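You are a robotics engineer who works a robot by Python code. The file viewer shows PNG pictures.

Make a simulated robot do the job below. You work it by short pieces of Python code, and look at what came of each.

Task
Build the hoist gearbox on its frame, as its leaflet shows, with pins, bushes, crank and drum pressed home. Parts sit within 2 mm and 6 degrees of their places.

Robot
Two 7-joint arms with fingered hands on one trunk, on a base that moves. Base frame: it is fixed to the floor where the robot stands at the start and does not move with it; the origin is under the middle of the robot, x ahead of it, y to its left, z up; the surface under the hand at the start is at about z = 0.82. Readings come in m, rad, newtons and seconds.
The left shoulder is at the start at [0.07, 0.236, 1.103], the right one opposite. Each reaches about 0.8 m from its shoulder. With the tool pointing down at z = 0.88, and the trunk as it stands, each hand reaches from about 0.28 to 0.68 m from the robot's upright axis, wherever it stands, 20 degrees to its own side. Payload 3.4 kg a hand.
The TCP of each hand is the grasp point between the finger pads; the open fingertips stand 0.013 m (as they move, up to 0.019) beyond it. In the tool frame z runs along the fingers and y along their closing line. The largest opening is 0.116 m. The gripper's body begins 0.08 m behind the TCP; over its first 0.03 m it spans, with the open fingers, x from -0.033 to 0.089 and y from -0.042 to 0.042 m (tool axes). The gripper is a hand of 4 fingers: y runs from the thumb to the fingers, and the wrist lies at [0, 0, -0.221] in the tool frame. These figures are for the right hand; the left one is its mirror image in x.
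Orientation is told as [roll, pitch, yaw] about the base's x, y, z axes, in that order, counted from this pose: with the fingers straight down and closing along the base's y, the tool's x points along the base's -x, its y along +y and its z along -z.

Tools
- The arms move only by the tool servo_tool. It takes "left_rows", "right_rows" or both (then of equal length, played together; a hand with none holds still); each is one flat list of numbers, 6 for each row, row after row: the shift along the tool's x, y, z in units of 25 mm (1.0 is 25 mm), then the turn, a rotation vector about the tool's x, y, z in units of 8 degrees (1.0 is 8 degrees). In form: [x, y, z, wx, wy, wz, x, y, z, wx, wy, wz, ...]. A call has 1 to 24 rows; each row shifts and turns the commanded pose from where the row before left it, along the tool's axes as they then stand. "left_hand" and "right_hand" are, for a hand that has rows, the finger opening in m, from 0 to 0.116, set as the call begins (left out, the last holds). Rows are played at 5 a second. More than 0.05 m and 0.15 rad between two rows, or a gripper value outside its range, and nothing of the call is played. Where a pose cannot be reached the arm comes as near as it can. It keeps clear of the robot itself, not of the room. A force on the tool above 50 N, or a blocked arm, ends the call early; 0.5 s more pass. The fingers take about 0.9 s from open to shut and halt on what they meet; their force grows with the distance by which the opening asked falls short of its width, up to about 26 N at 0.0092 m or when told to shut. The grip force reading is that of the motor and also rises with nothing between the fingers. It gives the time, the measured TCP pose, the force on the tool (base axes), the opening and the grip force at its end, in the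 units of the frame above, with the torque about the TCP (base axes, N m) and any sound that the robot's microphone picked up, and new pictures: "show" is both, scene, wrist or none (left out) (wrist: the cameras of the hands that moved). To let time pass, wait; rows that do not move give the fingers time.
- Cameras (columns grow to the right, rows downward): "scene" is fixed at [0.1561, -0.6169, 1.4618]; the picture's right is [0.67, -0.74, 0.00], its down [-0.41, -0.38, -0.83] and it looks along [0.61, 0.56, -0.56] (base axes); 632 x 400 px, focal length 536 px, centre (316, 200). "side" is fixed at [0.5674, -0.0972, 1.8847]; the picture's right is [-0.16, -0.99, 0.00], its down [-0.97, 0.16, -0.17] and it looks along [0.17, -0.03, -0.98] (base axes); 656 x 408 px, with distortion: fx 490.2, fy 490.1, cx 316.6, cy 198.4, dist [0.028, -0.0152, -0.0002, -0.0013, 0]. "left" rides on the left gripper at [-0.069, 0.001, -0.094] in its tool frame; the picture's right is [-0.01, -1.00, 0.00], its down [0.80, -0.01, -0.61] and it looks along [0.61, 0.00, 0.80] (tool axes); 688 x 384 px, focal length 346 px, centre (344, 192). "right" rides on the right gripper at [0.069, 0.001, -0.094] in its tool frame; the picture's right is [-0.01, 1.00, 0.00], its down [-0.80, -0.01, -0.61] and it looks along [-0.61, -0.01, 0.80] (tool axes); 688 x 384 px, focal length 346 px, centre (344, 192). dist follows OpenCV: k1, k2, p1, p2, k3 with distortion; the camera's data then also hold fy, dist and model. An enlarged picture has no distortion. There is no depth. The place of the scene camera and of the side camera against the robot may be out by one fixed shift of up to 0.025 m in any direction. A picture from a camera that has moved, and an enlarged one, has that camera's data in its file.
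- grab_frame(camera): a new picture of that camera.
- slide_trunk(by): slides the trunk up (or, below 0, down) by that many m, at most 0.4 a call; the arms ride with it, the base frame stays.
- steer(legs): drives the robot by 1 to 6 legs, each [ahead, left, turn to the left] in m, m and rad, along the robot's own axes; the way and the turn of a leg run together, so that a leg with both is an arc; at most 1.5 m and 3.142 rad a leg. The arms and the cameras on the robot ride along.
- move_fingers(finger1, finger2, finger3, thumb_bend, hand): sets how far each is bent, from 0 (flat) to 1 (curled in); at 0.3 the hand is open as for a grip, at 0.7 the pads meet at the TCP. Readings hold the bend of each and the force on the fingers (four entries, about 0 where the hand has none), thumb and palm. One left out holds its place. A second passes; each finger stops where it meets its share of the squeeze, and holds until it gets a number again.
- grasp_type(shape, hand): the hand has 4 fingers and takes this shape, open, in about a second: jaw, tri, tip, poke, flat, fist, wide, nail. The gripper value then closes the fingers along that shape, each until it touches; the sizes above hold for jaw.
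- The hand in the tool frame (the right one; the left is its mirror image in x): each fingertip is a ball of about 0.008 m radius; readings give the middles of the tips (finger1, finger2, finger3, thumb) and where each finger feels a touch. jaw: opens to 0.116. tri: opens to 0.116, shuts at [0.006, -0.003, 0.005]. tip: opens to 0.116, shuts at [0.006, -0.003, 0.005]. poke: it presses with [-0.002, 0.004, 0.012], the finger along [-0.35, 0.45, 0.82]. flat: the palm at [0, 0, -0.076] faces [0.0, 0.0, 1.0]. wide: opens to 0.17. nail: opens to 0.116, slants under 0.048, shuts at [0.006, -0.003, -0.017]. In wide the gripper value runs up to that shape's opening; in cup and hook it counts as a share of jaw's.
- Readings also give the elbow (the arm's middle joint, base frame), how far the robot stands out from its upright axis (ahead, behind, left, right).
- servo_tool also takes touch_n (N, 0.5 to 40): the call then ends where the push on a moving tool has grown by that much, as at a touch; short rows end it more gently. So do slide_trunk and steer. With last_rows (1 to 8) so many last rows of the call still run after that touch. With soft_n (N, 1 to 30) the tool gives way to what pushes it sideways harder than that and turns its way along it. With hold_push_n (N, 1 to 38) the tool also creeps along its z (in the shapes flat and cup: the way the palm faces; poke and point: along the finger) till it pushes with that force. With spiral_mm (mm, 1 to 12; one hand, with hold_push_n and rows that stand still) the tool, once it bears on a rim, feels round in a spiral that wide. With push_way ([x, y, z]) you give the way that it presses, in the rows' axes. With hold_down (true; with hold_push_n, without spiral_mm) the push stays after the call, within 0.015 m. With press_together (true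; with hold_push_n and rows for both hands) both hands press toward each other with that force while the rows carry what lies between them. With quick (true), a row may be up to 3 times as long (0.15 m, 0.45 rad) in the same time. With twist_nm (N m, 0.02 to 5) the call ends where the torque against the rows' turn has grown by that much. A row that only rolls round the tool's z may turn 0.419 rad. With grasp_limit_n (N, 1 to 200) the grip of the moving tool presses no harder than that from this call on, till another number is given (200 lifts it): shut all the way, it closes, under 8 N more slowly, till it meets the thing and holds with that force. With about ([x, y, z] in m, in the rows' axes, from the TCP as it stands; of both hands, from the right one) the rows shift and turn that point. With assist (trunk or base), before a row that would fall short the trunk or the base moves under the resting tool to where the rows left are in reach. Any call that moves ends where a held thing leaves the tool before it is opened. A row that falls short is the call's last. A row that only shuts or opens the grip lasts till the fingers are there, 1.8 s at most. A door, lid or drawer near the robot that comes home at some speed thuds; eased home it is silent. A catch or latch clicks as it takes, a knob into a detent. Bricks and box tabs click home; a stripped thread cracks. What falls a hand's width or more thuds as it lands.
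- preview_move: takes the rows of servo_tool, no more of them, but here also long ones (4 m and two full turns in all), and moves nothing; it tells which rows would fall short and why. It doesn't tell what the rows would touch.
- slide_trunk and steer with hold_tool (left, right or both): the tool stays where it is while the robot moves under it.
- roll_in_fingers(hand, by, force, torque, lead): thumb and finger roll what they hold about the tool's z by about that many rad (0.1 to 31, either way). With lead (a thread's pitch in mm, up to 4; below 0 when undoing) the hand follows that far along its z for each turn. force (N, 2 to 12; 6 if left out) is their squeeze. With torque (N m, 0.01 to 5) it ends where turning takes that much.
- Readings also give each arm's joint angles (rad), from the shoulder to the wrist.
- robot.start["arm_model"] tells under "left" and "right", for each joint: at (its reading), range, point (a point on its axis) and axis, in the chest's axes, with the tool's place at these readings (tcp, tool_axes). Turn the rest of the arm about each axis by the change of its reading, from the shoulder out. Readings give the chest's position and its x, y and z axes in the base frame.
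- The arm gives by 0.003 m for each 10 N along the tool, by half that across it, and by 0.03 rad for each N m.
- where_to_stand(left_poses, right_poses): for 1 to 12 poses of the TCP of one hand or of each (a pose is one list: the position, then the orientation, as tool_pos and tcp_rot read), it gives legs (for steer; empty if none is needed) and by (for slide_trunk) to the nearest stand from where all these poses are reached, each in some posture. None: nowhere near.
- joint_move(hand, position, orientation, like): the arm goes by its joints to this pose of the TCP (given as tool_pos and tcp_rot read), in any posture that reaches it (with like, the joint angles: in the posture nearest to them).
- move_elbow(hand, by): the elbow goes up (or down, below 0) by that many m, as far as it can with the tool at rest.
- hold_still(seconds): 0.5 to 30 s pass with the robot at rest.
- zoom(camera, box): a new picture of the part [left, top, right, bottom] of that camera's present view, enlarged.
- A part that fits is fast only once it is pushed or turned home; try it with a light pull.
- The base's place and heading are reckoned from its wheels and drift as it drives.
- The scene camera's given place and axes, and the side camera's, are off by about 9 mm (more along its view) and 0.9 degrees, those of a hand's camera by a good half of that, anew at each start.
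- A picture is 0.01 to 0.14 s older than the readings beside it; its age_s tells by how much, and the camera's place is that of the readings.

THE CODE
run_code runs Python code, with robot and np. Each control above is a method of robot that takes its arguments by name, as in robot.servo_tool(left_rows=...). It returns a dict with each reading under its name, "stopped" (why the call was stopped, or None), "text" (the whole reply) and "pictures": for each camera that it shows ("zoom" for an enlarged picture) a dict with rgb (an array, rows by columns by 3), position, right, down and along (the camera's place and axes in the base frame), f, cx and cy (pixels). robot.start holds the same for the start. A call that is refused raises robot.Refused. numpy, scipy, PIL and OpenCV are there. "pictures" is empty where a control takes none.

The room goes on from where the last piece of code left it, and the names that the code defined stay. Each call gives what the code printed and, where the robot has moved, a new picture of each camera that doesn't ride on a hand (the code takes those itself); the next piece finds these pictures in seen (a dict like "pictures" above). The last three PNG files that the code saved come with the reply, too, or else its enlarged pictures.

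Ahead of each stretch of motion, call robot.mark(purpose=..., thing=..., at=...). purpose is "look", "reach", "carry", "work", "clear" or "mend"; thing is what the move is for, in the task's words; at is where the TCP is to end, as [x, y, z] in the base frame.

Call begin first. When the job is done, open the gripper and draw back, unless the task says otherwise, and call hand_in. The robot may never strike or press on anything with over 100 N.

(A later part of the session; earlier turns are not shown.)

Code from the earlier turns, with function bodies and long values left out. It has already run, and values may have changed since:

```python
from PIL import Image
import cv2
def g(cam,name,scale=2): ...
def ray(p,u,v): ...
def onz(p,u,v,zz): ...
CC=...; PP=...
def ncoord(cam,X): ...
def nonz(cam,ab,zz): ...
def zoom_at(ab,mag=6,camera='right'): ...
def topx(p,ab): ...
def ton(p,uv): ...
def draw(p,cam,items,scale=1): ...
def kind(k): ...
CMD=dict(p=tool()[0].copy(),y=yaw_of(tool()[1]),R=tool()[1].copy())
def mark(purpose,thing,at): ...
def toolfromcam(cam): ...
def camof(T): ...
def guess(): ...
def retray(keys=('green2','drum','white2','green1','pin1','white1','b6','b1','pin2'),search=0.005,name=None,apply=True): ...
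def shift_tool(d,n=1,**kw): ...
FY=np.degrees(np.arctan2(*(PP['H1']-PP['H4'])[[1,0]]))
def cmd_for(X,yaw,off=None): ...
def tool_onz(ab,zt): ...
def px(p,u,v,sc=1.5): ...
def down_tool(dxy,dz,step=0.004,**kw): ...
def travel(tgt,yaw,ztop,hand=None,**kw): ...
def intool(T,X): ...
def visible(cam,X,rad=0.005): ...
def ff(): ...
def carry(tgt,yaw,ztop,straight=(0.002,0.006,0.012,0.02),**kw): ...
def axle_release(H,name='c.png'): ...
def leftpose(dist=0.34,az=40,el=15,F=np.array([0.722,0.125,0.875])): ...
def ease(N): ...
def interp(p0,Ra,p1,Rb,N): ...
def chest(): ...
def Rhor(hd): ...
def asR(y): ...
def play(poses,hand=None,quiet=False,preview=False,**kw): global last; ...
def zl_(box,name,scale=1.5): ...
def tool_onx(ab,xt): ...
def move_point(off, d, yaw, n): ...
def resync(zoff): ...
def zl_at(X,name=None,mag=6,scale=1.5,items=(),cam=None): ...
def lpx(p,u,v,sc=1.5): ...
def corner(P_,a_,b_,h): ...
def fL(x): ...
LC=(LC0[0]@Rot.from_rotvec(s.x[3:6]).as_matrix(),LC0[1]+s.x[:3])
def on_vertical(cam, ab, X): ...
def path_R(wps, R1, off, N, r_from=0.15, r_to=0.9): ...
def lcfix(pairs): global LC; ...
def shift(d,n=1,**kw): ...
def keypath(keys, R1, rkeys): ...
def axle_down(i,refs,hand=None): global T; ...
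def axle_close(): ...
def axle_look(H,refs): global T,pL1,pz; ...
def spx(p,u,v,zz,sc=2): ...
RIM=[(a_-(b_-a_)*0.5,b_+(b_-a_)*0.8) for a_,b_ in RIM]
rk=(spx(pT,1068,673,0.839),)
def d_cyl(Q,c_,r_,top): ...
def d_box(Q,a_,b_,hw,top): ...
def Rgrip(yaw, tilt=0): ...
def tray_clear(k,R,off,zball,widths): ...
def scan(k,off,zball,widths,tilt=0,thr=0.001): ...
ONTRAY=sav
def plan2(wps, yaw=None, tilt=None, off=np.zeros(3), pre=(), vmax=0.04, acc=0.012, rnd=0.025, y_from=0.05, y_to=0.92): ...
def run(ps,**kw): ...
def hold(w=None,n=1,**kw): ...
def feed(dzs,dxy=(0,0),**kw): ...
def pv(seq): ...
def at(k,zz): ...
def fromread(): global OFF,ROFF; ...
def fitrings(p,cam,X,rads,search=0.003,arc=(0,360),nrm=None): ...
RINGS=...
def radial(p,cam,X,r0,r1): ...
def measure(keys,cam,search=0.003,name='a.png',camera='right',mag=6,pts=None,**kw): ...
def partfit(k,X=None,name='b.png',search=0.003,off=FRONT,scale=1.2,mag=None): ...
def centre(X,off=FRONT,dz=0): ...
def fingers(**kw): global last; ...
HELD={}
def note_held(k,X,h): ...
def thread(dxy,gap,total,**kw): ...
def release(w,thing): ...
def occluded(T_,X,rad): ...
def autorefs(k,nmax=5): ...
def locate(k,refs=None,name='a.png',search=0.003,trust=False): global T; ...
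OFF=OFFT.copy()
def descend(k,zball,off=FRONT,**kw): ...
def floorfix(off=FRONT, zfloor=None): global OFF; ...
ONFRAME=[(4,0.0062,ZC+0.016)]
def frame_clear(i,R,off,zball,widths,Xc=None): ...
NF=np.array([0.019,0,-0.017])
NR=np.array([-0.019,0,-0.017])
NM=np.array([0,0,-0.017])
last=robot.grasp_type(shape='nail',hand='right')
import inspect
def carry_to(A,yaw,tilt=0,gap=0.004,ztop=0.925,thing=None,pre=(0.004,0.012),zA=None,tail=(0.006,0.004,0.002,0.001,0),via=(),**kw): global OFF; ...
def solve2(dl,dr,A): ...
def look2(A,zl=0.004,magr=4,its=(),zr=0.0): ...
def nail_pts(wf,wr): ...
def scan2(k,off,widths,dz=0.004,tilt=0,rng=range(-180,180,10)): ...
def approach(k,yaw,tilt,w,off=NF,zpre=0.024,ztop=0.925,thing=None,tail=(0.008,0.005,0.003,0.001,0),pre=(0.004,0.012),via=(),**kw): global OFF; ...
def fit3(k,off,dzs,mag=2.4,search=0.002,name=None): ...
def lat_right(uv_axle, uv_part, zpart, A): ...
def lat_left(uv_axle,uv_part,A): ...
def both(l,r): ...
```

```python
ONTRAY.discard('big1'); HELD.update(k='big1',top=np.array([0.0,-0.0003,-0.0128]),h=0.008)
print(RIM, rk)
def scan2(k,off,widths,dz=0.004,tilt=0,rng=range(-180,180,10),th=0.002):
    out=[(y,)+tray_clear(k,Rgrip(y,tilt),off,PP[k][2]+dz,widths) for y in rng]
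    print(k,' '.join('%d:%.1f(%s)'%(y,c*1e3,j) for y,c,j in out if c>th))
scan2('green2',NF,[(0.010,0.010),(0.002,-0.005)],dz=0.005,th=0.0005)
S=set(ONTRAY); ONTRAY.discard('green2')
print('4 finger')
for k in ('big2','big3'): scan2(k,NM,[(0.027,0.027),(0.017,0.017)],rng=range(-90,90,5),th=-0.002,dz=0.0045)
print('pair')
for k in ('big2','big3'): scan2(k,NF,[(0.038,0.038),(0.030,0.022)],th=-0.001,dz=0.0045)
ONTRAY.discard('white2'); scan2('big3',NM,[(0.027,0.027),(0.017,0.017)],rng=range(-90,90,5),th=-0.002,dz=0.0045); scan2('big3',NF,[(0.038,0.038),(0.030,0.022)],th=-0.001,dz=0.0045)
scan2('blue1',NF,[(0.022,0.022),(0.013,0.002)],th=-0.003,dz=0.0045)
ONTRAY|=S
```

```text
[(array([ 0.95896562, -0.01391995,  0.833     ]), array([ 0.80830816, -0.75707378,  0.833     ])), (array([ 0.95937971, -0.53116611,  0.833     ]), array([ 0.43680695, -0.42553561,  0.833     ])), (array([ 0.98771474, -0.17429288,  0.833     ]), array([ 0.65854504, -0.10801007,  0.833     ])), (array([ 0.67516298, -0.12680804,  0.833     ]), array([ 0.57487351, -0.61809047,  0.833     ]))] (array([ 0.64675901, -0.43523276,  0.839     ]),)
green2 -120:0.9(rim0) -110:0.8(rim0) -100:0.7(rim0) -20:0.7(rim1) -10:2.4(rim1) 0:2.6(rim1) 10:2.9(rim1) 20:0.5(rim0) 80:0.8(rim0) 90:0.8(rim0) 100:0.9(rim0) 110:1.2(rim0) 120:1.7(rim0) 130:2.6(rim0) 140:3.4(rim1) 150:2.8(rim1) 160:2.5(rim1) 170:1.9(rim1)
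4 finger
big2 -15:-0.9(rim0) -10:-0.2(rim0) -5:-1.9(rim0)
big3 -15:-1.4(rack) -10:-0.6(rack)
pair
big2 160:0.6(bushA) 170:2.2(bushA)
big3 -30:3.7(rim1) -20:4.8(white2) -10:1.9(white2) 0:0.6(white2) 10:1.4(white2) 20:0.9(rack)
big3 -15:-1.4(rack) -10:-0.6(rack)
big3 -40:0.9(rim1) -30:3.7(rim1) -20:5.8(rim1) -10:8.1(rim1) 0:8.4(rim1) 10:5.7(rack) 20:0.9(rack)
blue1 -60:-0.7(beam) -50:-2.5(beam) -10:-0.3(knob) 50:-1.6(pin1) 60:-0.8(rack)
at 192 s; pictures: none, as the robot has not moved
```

```python
OFFF=np.array([0.0008,0.0002,-0.0010])
carry_to('A2',3,gap=0.005,thing='big gear',pre=(0.004,),via=[(0.765,-0.14)])
T_=guess(); Xt=T_[0]+T_[1]@HELD['top']; print(Xt-PP['A2'])
look2('A2',magr=1.6,its=[(PP['A2'],0.0024,(0,255,255)),(PP['co_2'],0.00415,(0,255,255))])
```

```text
24 rows
clock: 196.9 ; tool_pos: [0.721, 0.1376, 0.8864] ; tcp_rot: [-0.004, -0.002, 0.047] ; force: [-0.1, -0.1, 0.3] ; moment: [-0.02, 0.01, 0.01] ; width: 0.0165 ; grasp_force: 9.0 ; finger forces: [8.6, 8.9, 9.7, 0.0, 7.6, 0.0] ; fingertips: [[0.019, 0.0155, -0.0183], [-0.019, 0.0155, -0.0183], [-0.0192, -0.0159, -0.0185], [0.0186, -0.0157, -0.0168]] ; touch: [[0.0137, 0.0133, -0.009], [-0.0145, 0.0126, -0.0094], [-0.0141, -0.0137, -0.0092], [0.0145, -0.0136, -0.0089]] ; joint angles: [1.278, 0.613, -1.134, 1.457, 1.295, -1.799, -0.152] ; right joints allow a turn about the tool's z of: [3.142, -2.793]
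meas-cmd [ 0.5  0.4 -1.8] [-4. -2. -5.]
OFF [ 0.88  0.64 -1.53]
[0.00005096 0.00048556 0.01246774]
at 197 s; pictures: scene, side, a.png, b.png
```

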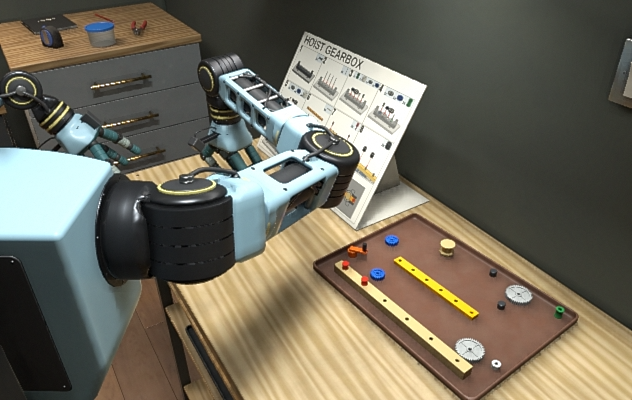

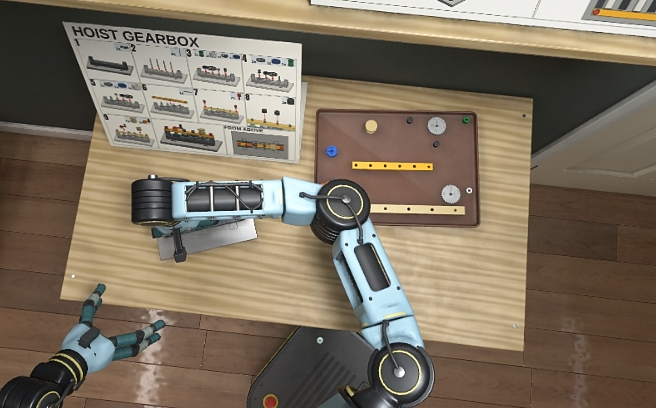

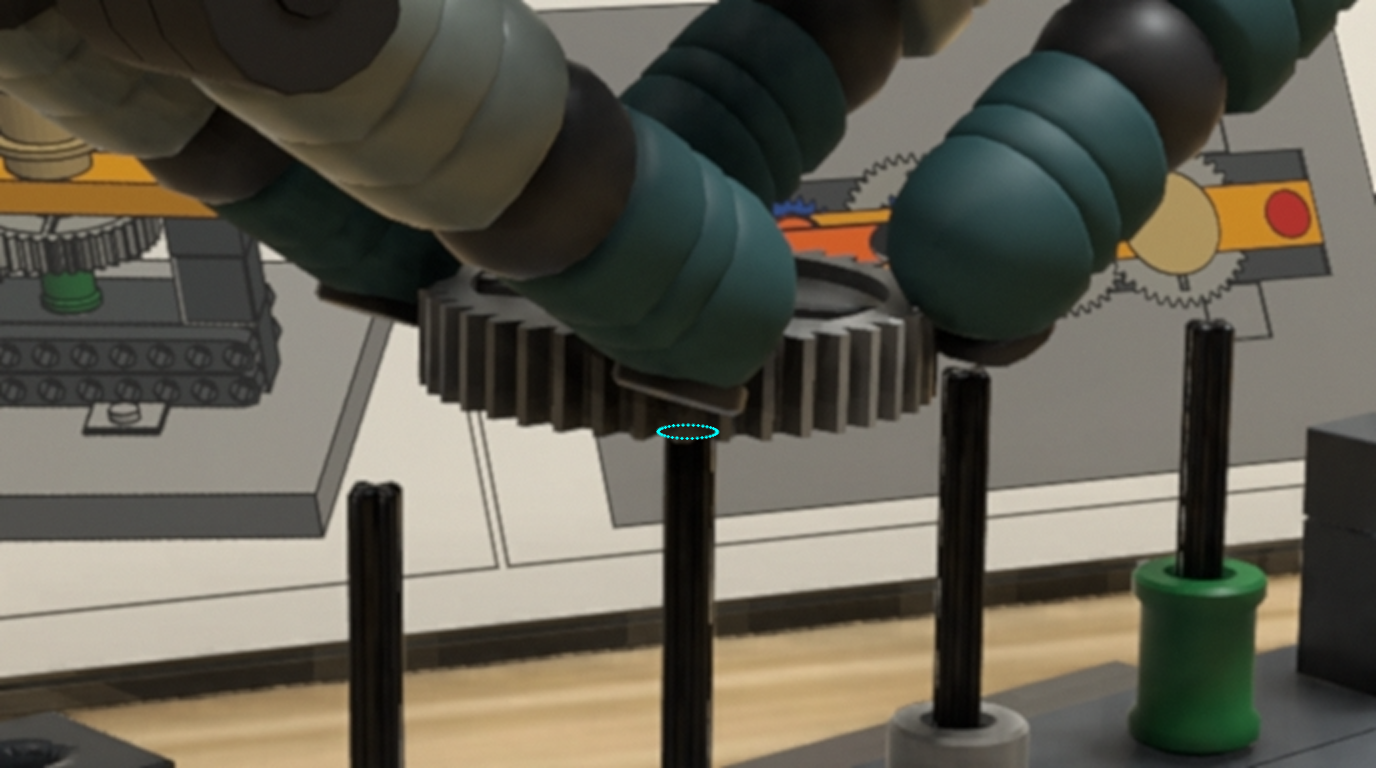

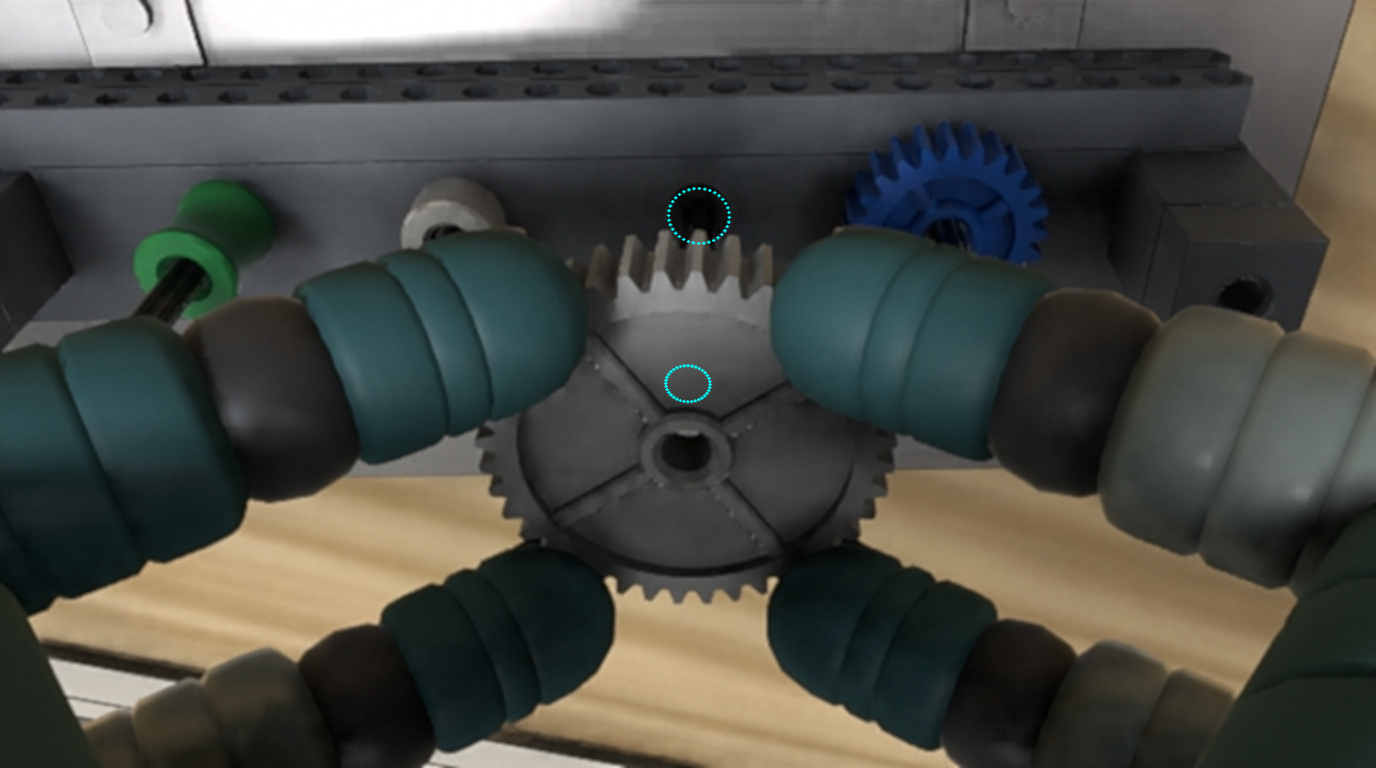

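```python
l=lat_left((690,430),(678,385),'A2'); r=lat_right((699,213),(686,453),0.899,'A2'); d=both(l,r)
from scipy.ndimage import map_coordinates
def samp(p,cam,X,r_,th):
    Q=np.array(X)+r_*np.stack([np.cos(th),np.sin(th),0*th],1); uv=topx(p,ncoord(cam,Q))
    return np.stack([map_coordinates(p['rgb'][...,c].astype(float),[uv[:,1],uv[:,0]],order=1) for c in range(3)],1)
def phase(p,cam,X,n,arcs,name=None):
    rp=n/2*1e-3; th=np.radians(np.concatenate([np.arange(a,b,0.25) for a,b in arcs]))
    ref=samp(p,cam,X,rp-0.0021,th); s=-np.linalg.norm(samp(p,cam,X,rp+0.0002,th)-ref,axis=1); s-=s.mean()
    c=(s*np.exp(1j*n*th)).mean(); a=np.degrees(np.angle(c))/n
    print('tooth at %.2f deg (mod %.0f) amp %.1f'%(a,360/n,abs(c)))
    return a
def teeth(X,n,a,col=(255,0,255)): return [(np.array(X)+(n/2+0.9)*1e-3*np.array([np.cos(t),np.sin(t),0]),0,col) for t in np.radians(a+np.arange(n)*360/n)]
T_=guess(); cam=camof(T_); Xg=nonz(cam,px(look2.r,686,453,2),0.899)
Xb=at('A1',0.8557); pb=zl_at(Xb)
ab=phase(pb,LC,Xb,24,[(100,190),(-80,10)])
Image.fromarray(draw(pb,LC,teeth(Xb,24,ab),2)[::-1,::-1]).save('a.png')
pg=zoom_at(ncoord(cam,Xg)[0],2.2); ag=phase(pg,cam,Xg,40,[(-15,21),(165,201)])
Image.fromarray(draw(pg,cam,teeth(Xg,40,ag)+teeth(Xb,24,ab),2)).save('b.png')
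def mesh_turn(ab,ag):
    th=FY-180; al=np.radians(ab-th); be=np.radians(ag-(th+180)); e=(np.pi/2-(12*al+20*be)+np.pi/2)%np.pi-np.pi/2
    return np.degrees(e/20)
print('turn big by',mesh_turn(ab,ag))
```

```text
left: axle z 0.8871 side 0.23 ; part z 0.8908 side -0.76 ; gap 3.73
want left 0.99 right -0.27
dxy [-1.32 -0.21]
tooth at 6.12 deg (mod 15) amp 9.4
tooth at -2.13 deg (mod 9) amp 35.2
turn big by -1.4250041943100786
at 197 s; pictures: a.png, b.png
```

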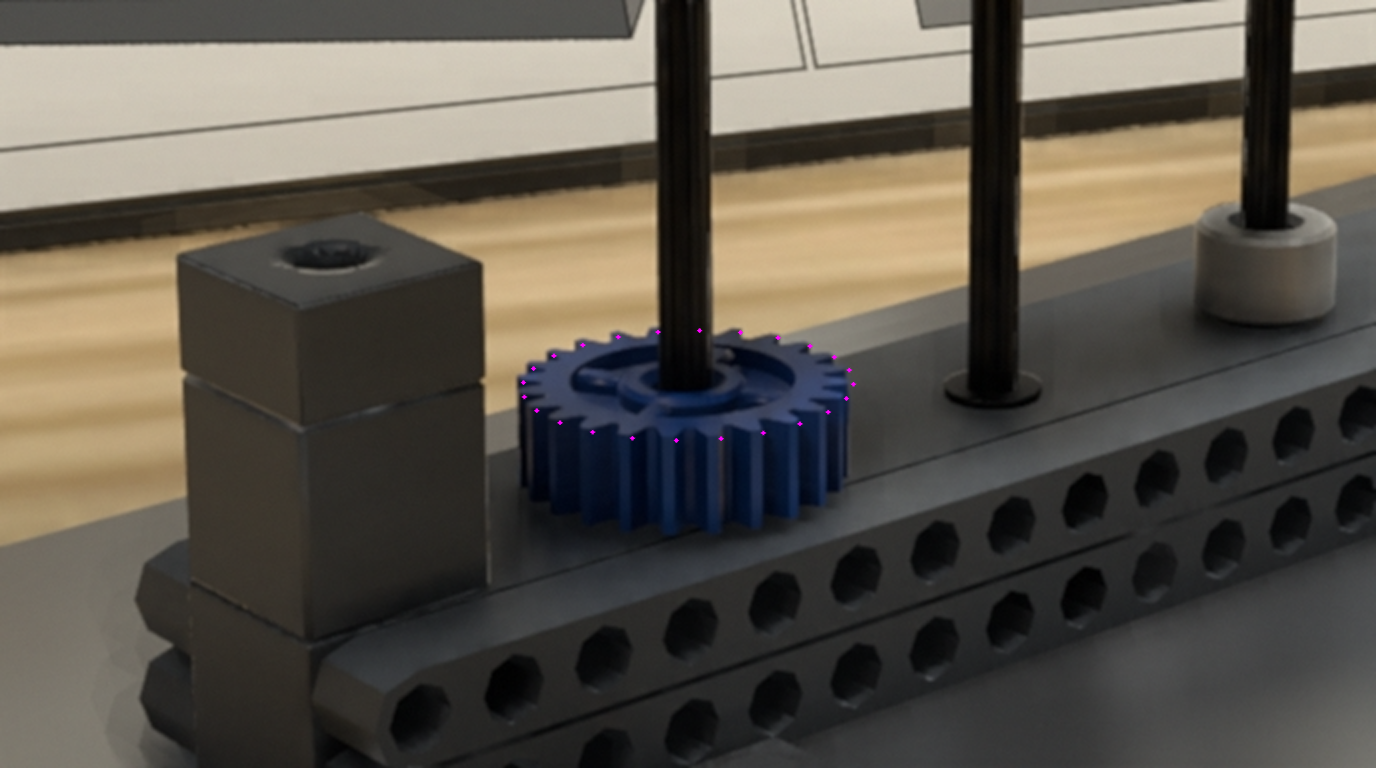

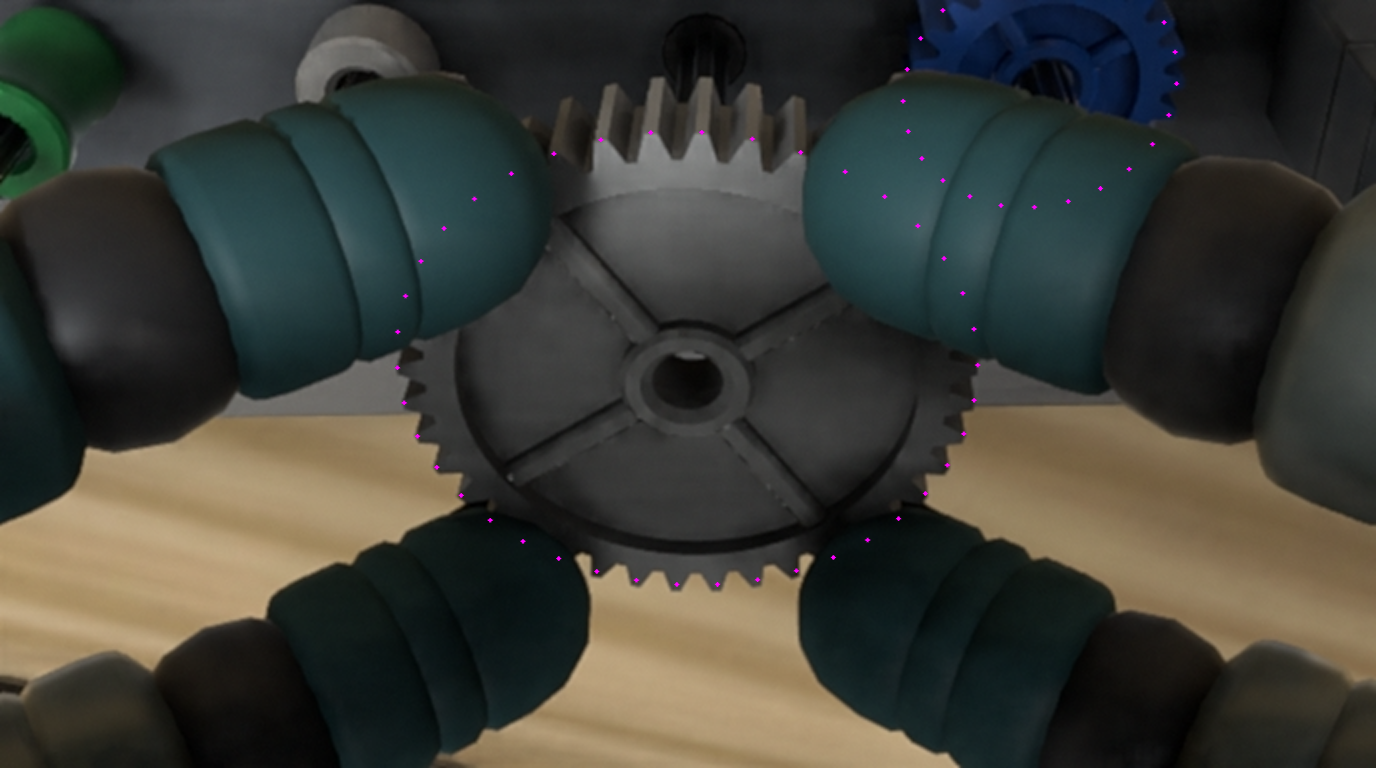

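```python
def feed_turn(dzs,dxy,dyaw,off,**kw):
    X0=CMD['p']+CMD['R']@off; y=CMD['y']+dyaw; R=Rgrip(y,CMD['t'])
    return run([(X0+np.array([dxy[0],dxy[1],-dz])-R@off,R,y,CMD['t']) for dz in np.cumsum(dzs)],**kw)
feed_turn([0.0012,0.0012]+[0.0008]*5+[0.002,0.004]+[0.005]*5+[0.002,0.0005],d,-1.2,HELD['top'],touch_n=3)
look2('A2',zl=-0.03,magr=1.6,zr=-0.028)
```

```text
clock: 200.3 ; tool_pos: [0.7201, 0.1372, 0.8469] ; tcp_rot: [-0.004, 0.001, 0.029] ; force: [-0.9, 0.6, 0.2] ; moment: [0.0, -0.02, 0.01] ; width: 0.0165 ; grasp_force: 9.0 ; finger forces: [9.1, 8.8, 9.2, 0.1, 7.1, 0.0] ; fingertips: [[0.019, 0.0155, -0.0183], [-0.019, 0.0155, -0.0183], [-0.0192, -0.0159, -0.0185], [0.0186, -0.0157, -0.0168]] ; touch: [[0.0135, 0.0127, -0.0096], [-0.0128, 0.0128, -0.0097], [-0.014, -0.0135, -0.0099], [0.0141, -0.0135, -0.009]] ; joint angles: [1.21, 0.616, -1.155, 1.454, 1.251, -1.728, -0.145] ; right joints allow a turn about the tool's z of: [3.316, -2.793]
meas-cmd [ 0.9  0.2 -1.4] [-4.  1. -2.]
at 200 s; pictures: scene, side, a.png, b.png
```

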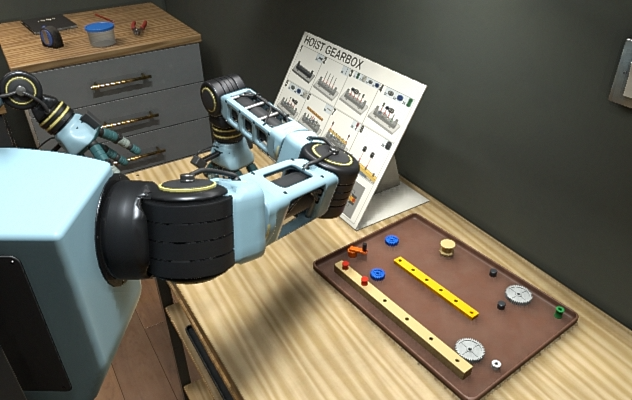

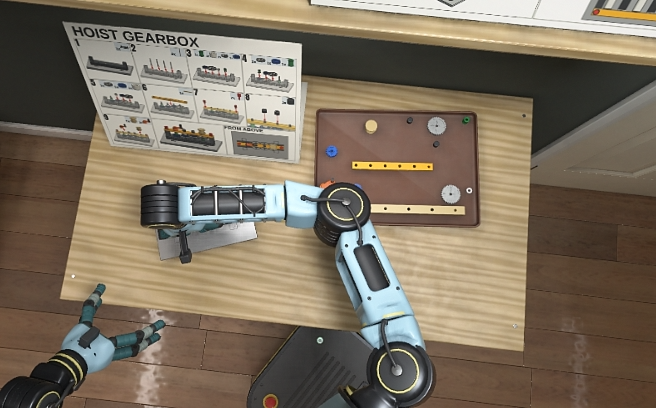

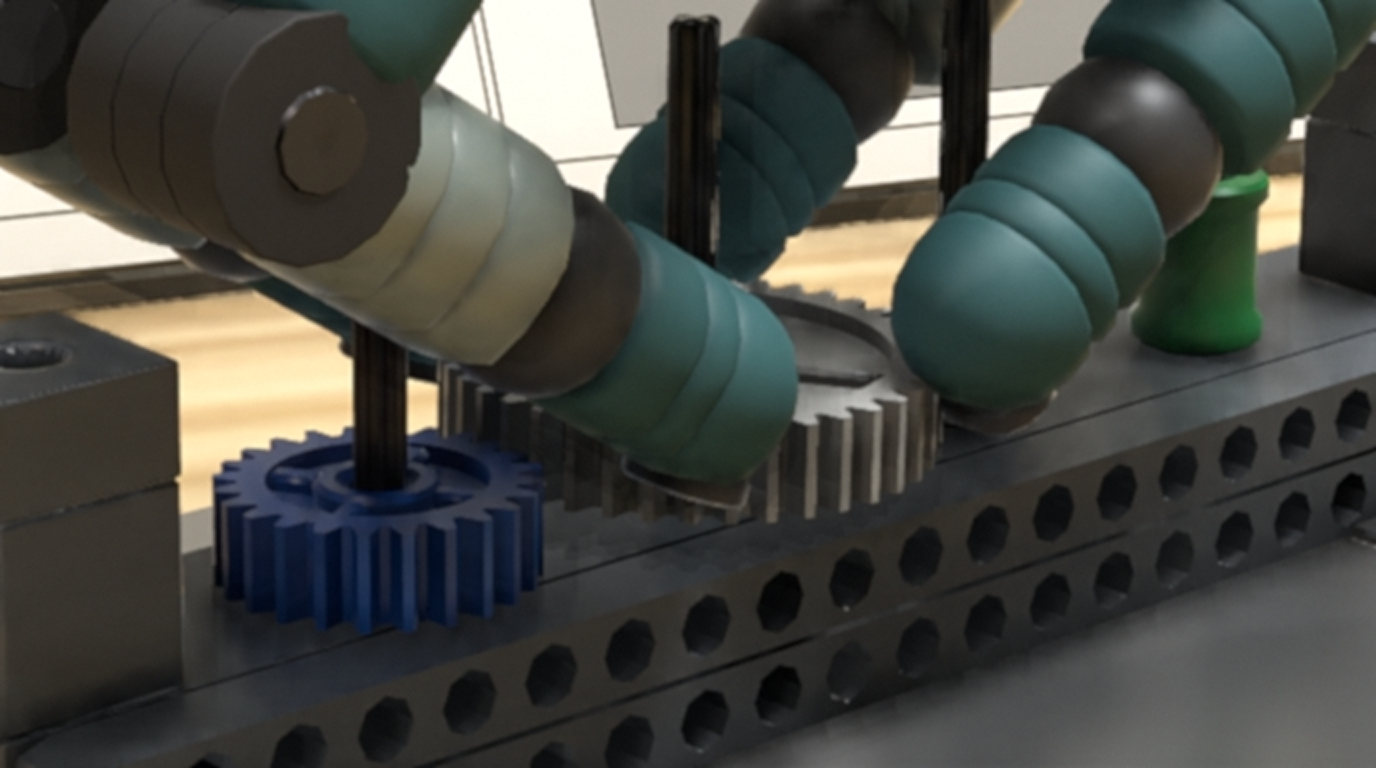

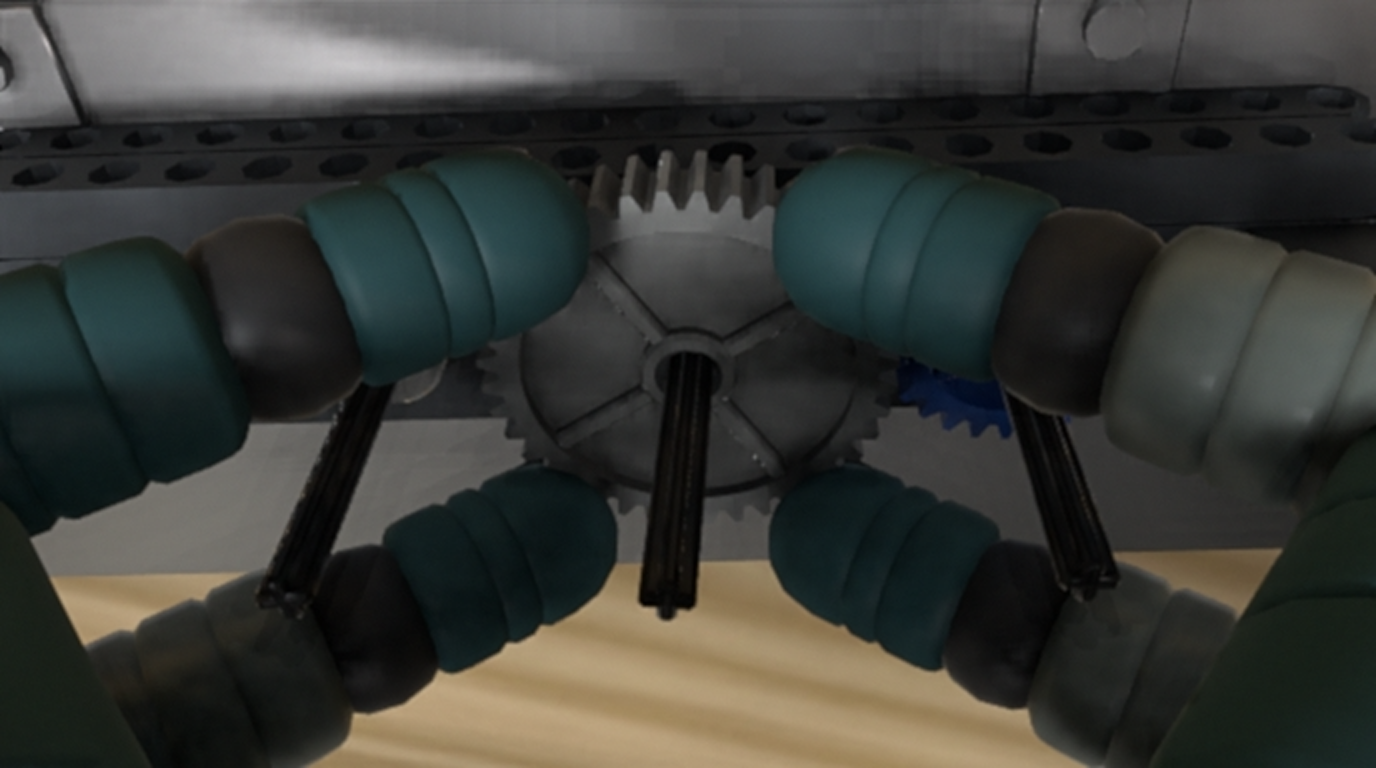

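```python
mark('clear','big gear',CMD['p']+[0,0,0.05]); hold(0.025,n=1,grasp_limit_n=10,quiet=True)
ONFRAME.append((2,0.021,0.8557))
ps_=g('side','a.png',2); pc_=g('scene','b.png',2)
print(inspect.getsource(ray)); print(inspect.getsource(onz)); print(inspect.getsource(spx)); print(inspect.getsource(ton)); print(CC)
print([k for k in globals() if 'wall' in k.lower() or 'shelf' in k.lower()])
```

```text
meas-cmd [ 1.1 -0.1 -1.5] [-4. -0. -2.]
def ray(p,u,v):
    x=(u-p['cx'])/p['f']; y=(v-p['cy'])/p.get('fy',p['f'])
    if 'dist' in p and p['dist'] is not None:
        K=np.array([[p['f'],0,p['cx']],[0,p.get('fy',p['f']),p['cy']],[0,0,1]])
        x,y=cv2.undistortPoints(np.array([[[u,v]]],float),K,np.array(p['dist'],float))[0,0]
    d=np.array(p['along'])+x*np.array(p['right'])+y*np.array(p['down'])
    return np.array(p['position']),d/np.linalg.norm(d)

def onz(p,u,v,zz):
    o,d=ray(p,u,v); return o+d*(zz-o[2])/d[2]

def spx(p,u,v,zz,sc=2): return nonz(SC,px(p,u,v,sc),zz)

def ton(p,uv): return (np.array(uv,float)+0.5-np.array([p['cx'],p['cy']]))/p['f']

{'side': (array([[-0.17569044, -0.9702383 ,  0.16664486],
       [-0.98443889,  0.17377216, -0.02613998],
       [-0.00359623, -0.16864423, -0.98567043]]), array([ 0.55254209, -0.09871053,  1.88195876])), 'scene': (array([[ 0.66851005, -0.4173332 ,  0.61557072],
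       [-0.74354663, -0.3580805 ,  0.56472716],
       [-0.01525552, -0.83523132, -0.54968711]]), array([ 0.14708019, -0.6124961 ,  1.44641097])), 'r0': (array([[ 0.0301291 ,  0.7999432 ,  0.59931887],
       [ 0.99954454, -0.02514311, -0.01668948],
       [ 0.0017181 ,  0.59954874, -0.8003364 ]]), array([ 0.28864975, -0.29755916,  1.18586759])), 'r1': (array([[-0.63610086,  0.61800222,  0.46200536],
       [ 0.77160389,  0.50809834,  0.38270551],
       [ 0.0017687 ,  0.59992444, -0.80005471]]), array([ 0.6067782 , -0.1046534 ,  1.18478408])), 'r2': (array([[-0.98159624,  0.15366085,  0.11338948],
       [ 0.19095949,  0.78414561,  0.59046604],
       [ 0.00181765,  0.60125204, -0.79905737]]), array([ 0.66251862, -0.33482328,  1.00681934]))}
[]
at 201 s; pictures: scene, side, a.png, b.png
```

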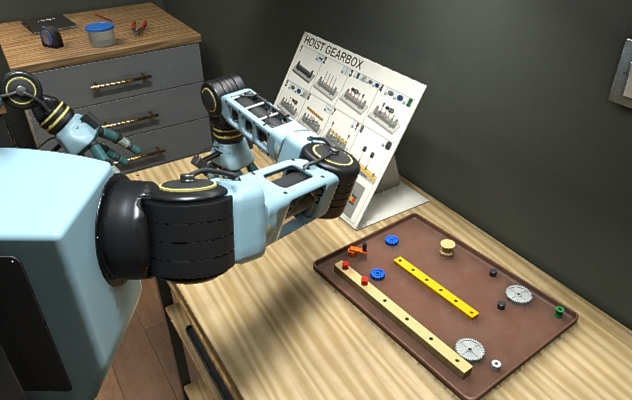

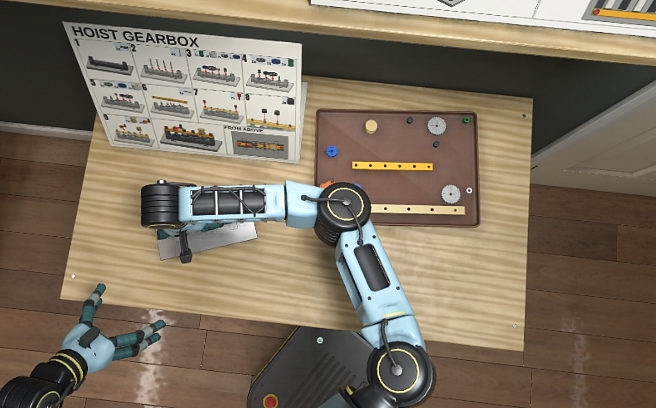

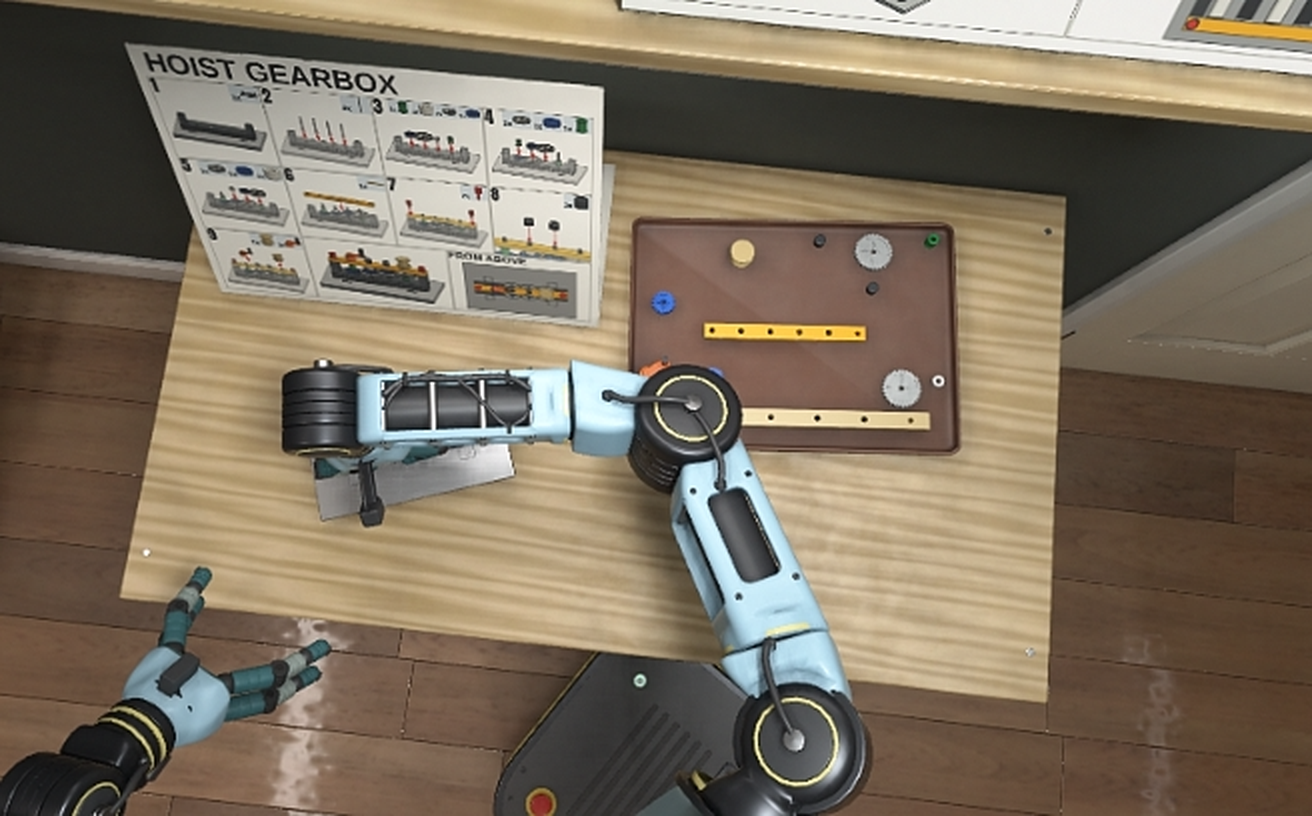

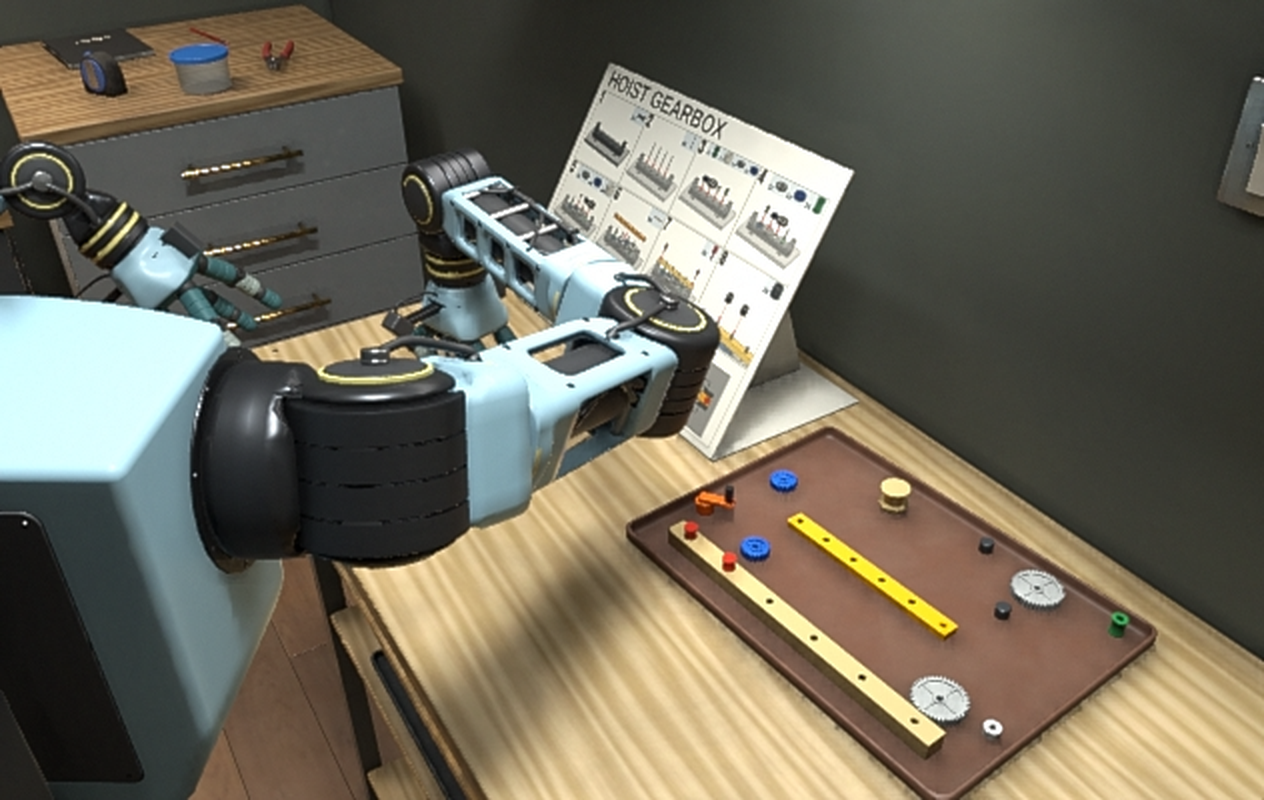

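```python
def sp(u,v,zz):
    p=ps_; K=np.array([[p['f'],0,p['cx']],[0,p.get('fy',p['f']),p['cy']],[0,0,1]])
    ab=cv2.undistortPoints(np.array([[[u/2,v/2]]],float),K,np.array(p['dist'],float))[0,0]; return nonz(CC['side'],ab,zz)
W=[sp(0,262,0),sp(180,281,0),sp(1062,363,0),sp(1300,388,0)]; TE=[sp(612,152,0.82),sp(1066,197,0.82)]
print(np.round(W,3),np.round(TE,3))
uw=(TE[0]-TE[1])[:2]; uw/=np.linalg.norm(uw); nw=np.array([uw[1],-uw[0]]); print(nw)
print('wall',[round(w[:2]@nw,3) for w in W],'table edge',TE[0][:2]@nw, {k:round(PP[k][:2]@nw,3) for k in ('green2','big2','bushB','drum','big1','green1','blue3')})
for zz in (1.3,1.4,1.5): print('shelf front',zz,sp(1000,95,zz)[:2]@nw)
print(robot.start['arm_model']['right'])
```

```text
[[ 1.357  1.035  0.   ]
 [ 1.257  0.692  0.   ]
 [ 0.789 -0.983  0.   ]
 [ 0.66  -1.42   0.   ]] [[ 1.017 -0.153  0.82 ]
 [ 0.871 -0.649  0.82 ]]
[ 0.95983044 -0.28058069]
wall [np.float64(1.012), np.float64(1.013), np.float64(1.033), np.float64(1.032)] table edge 1.0186635834977487 {'green2': np.float64(0.947), 'big2': np.float64(0.928), 'bushB': np.float64(0.935), 'drum': np.float64(0.908), 'big1': np.float64(0.891), 'green1': np.float64(0.869), 'blue3': np.float64(0.845)}
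shelf front 1.3 0.8738759982267549
shelf front 1.4 0.8196053123837811
shelf front 1.5 0.7653346265408072
{'at': [-0.08151, 2.11918, 0.53302, 1.98618, 2.24641, -1.69122, -0.93811], 'range': [[-1.15192, 2.96706], [-0.40143, 2.56563], [-2.56563, 2.56563], [0.03491, 2.51327], [-2.86234, 2.86234], [-2.00713, 2.00713], [-3.00197, 3.00197]], 'point': [[0.0671, -0.1681, 0.0004], [0.0671, -0.235, 0.0005], [0.0705, -0.3049, 0.0432], [0.104, -0.4606, 0.1533], [0.1931, -0.4229, 0.1831], [0.3583, -0.3018, 0.2085], [0.3585, -0.3018, 0.1535]], 'axis': [[0.0, -1.0, 0.001], [-0.9969, 0.0001, 0.0789], [0.0411, -0.8528, 0.5206], [-0.4486, 0.4498, 0.7723], [0.8003, 0.5869, 0.123], [0.591, -0.8066, 0.0034], [0.0044, -0.0011, -1.0]], 'slides': [False, False, False, False, False, False, False], 'tcp': [0.3592, -0.302, -0.0129], 'tool_axes': [[-1.0, 0.0003, -0.0044], [0.0003, 1.0, -0.0011], [0.0044, -0.0011, -1.0]]}
at 201 s; pictures: none, as the robot has not moved
```

```python
OFFT=np.array([-0.0025,-0.0008,-0.0018])
approach('green2',-35,0,0.0105+0.012,NR,thing='green spacer',zpre=0.024,pre=(0.004,0.012,0.024,0.038),via=[(0.77,-0.2)]) if False else None
def approach(k,yaw,tilt,w,off=NF,zpre=0.024,ztop=0.925,thing=None,tail=(0.008,0.005,0.003,0.001,0),pre=None,via=(),**kw):
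    global OFF
    X=PP[k]+[0,0,zpre]-OFFT; X0=CMD['p']+CMD['R']@off; s=sum(tail); split=0
    if pre is None:
        pre=[0.004,0.012]
        while X0[2]+pre[-1]<0.900: pre.append(pre[-1]+0.013)
        split=len(pre) if len(pre)>2 else 0
    mark('reach',thing or k,PP[k]+[0,0,0.004]-Rgrip(yaw,tilt)@off)
    zt=max(ztop,X0[2]+(pre[-1] if len(pre) else 0)+0.008)
    ps=plan2([[X0[0],X0[1],zt]]+[[v[0],v[1],zt] for v in via]+[[X[0],X[1],max(min(zt,0.905),X[2]+s+0.012)],X+[0,0,s]],yaw,tilt,off,pre=pre,y_from=kw.pop('y_from',0.04),y_to=kw.pop('y_to',0.88),acc=kw.pop('acc',0.008),**kw)
    q,R,y,t_=ps[-1]; ps+=[(q-[0,0,d],R,y,t_) for d in np.cumsum(tail)]
    print(len(ps),'rows'); OFF=OFFT.copy()
    if split and w is not None and w<last['right_width']-0.003: run(ps[:split],quiet=True); ps=ps[split:]
    run(ps,hand=w,quiet=True); fromread(); print('OFF',(OFF*1e3).round(2),last['right_joint angles'])
approach('green2',-35,0,0.0105,NR,thing='green spacer',zpre=0.024,via=[(0.77,-0.2)])
zl_at(at('A2',0.862),'c.png',4,2)
locate('green2'); X2=partfit('green2',off=NR,scale=2,mag=3)
```

```text
29 rows
meas-cmd [-1.2 -0.9 -1.5] [-4. -0. -2.]
meas-cmd [-2.8 -0.5 -1. ] [ 1.  1. -1.]
OFF [-2.43 -0.25 -1.24] [0.997, 1.89, -1.393, 1.183, 1.88, -1.299, -0.984]
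green2 [2.35 0.09] sc 4.2 | 
pnp corr [-1.65 -0.32 -0.66  0.01  0.04 -0.04] OFF [-4.2  -0.64 -1.81] res [-0.4 -0.4]
['green2'] green2 moved [ 0.19 -0.    0.  ]
part top rel. pinch (to cam, y, down) [-1.74  0.96 23.97] sc 4.7
at 209 s; pictures: scene, side, c.png, a.png, b.png
```

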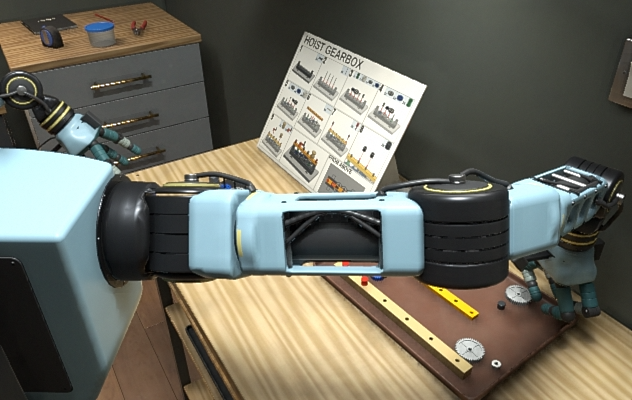

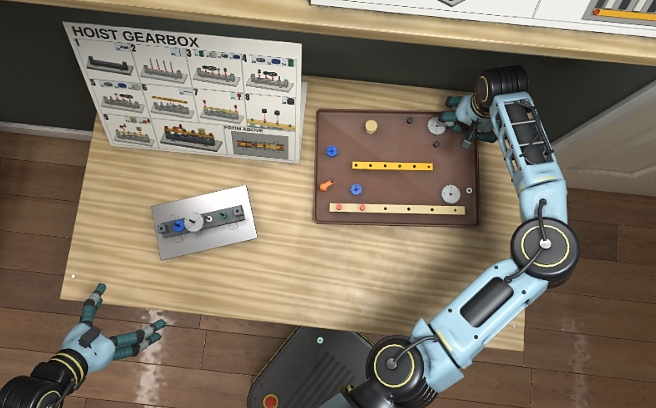

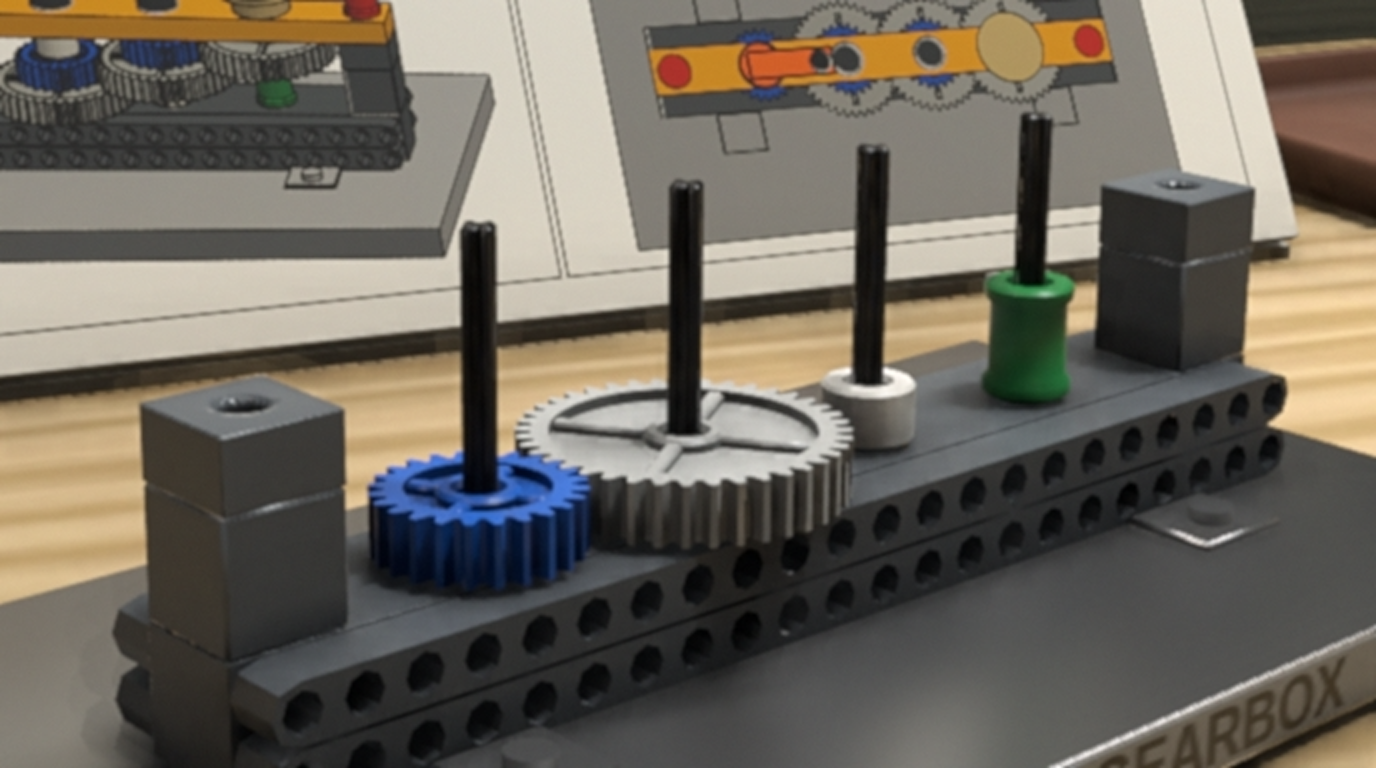

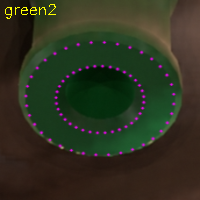

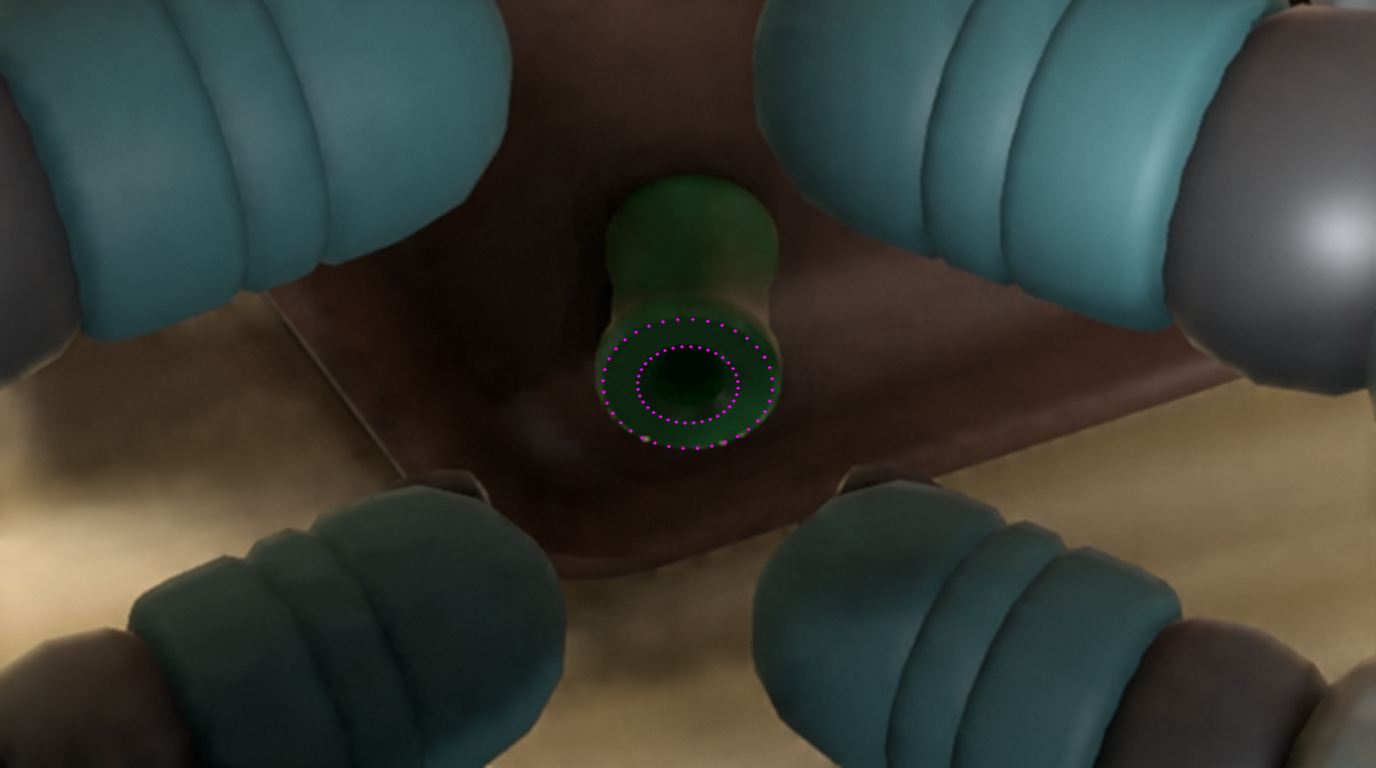

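```python
descend('green2',PP['green2'][2]+0.0048,NR)
X2=partfit('green2',off=NR,mag=3.5,scale=2)
```

```text
move [  1.89  -0.14 -19.17]
clock: 210.2 ; tool_pos: [0.8305, -0.473, 0.8271] ; tcp_rot: [0.0, 0.001, -0.612] ; force: [0.5, 0.3, 0.2] ; moment: [0.0, 0.02, 0.03] ; width: 0.0106 ; grasp_force: 0.0 ; finger forces: [0.0, 0.0, 0.0, 0.0, 0.0, 0.0] ; fingertips: [[0.0192, 0.0128, -0.0171], [-0.0192, 0.0127, -0.017], [-0.0191, -0.0125, -0.0165], [0.0184, -0.0141, -0.0174]] ; joint angles: [0.991, 1.862, -1.44, 1.162, 1.902, -1.25, -0.995] ; right joints allow a turn about the tool's z of: [4.014, -1.92]
meas-cmd [-3.2  0.1 -1.6] [ 1.  1. -1.]
part top rel. pinch (to cam, y, down) [0.22 0.4  4.8 ] sc 4.3
at 210 s; pictures: scene, side, b.png
```

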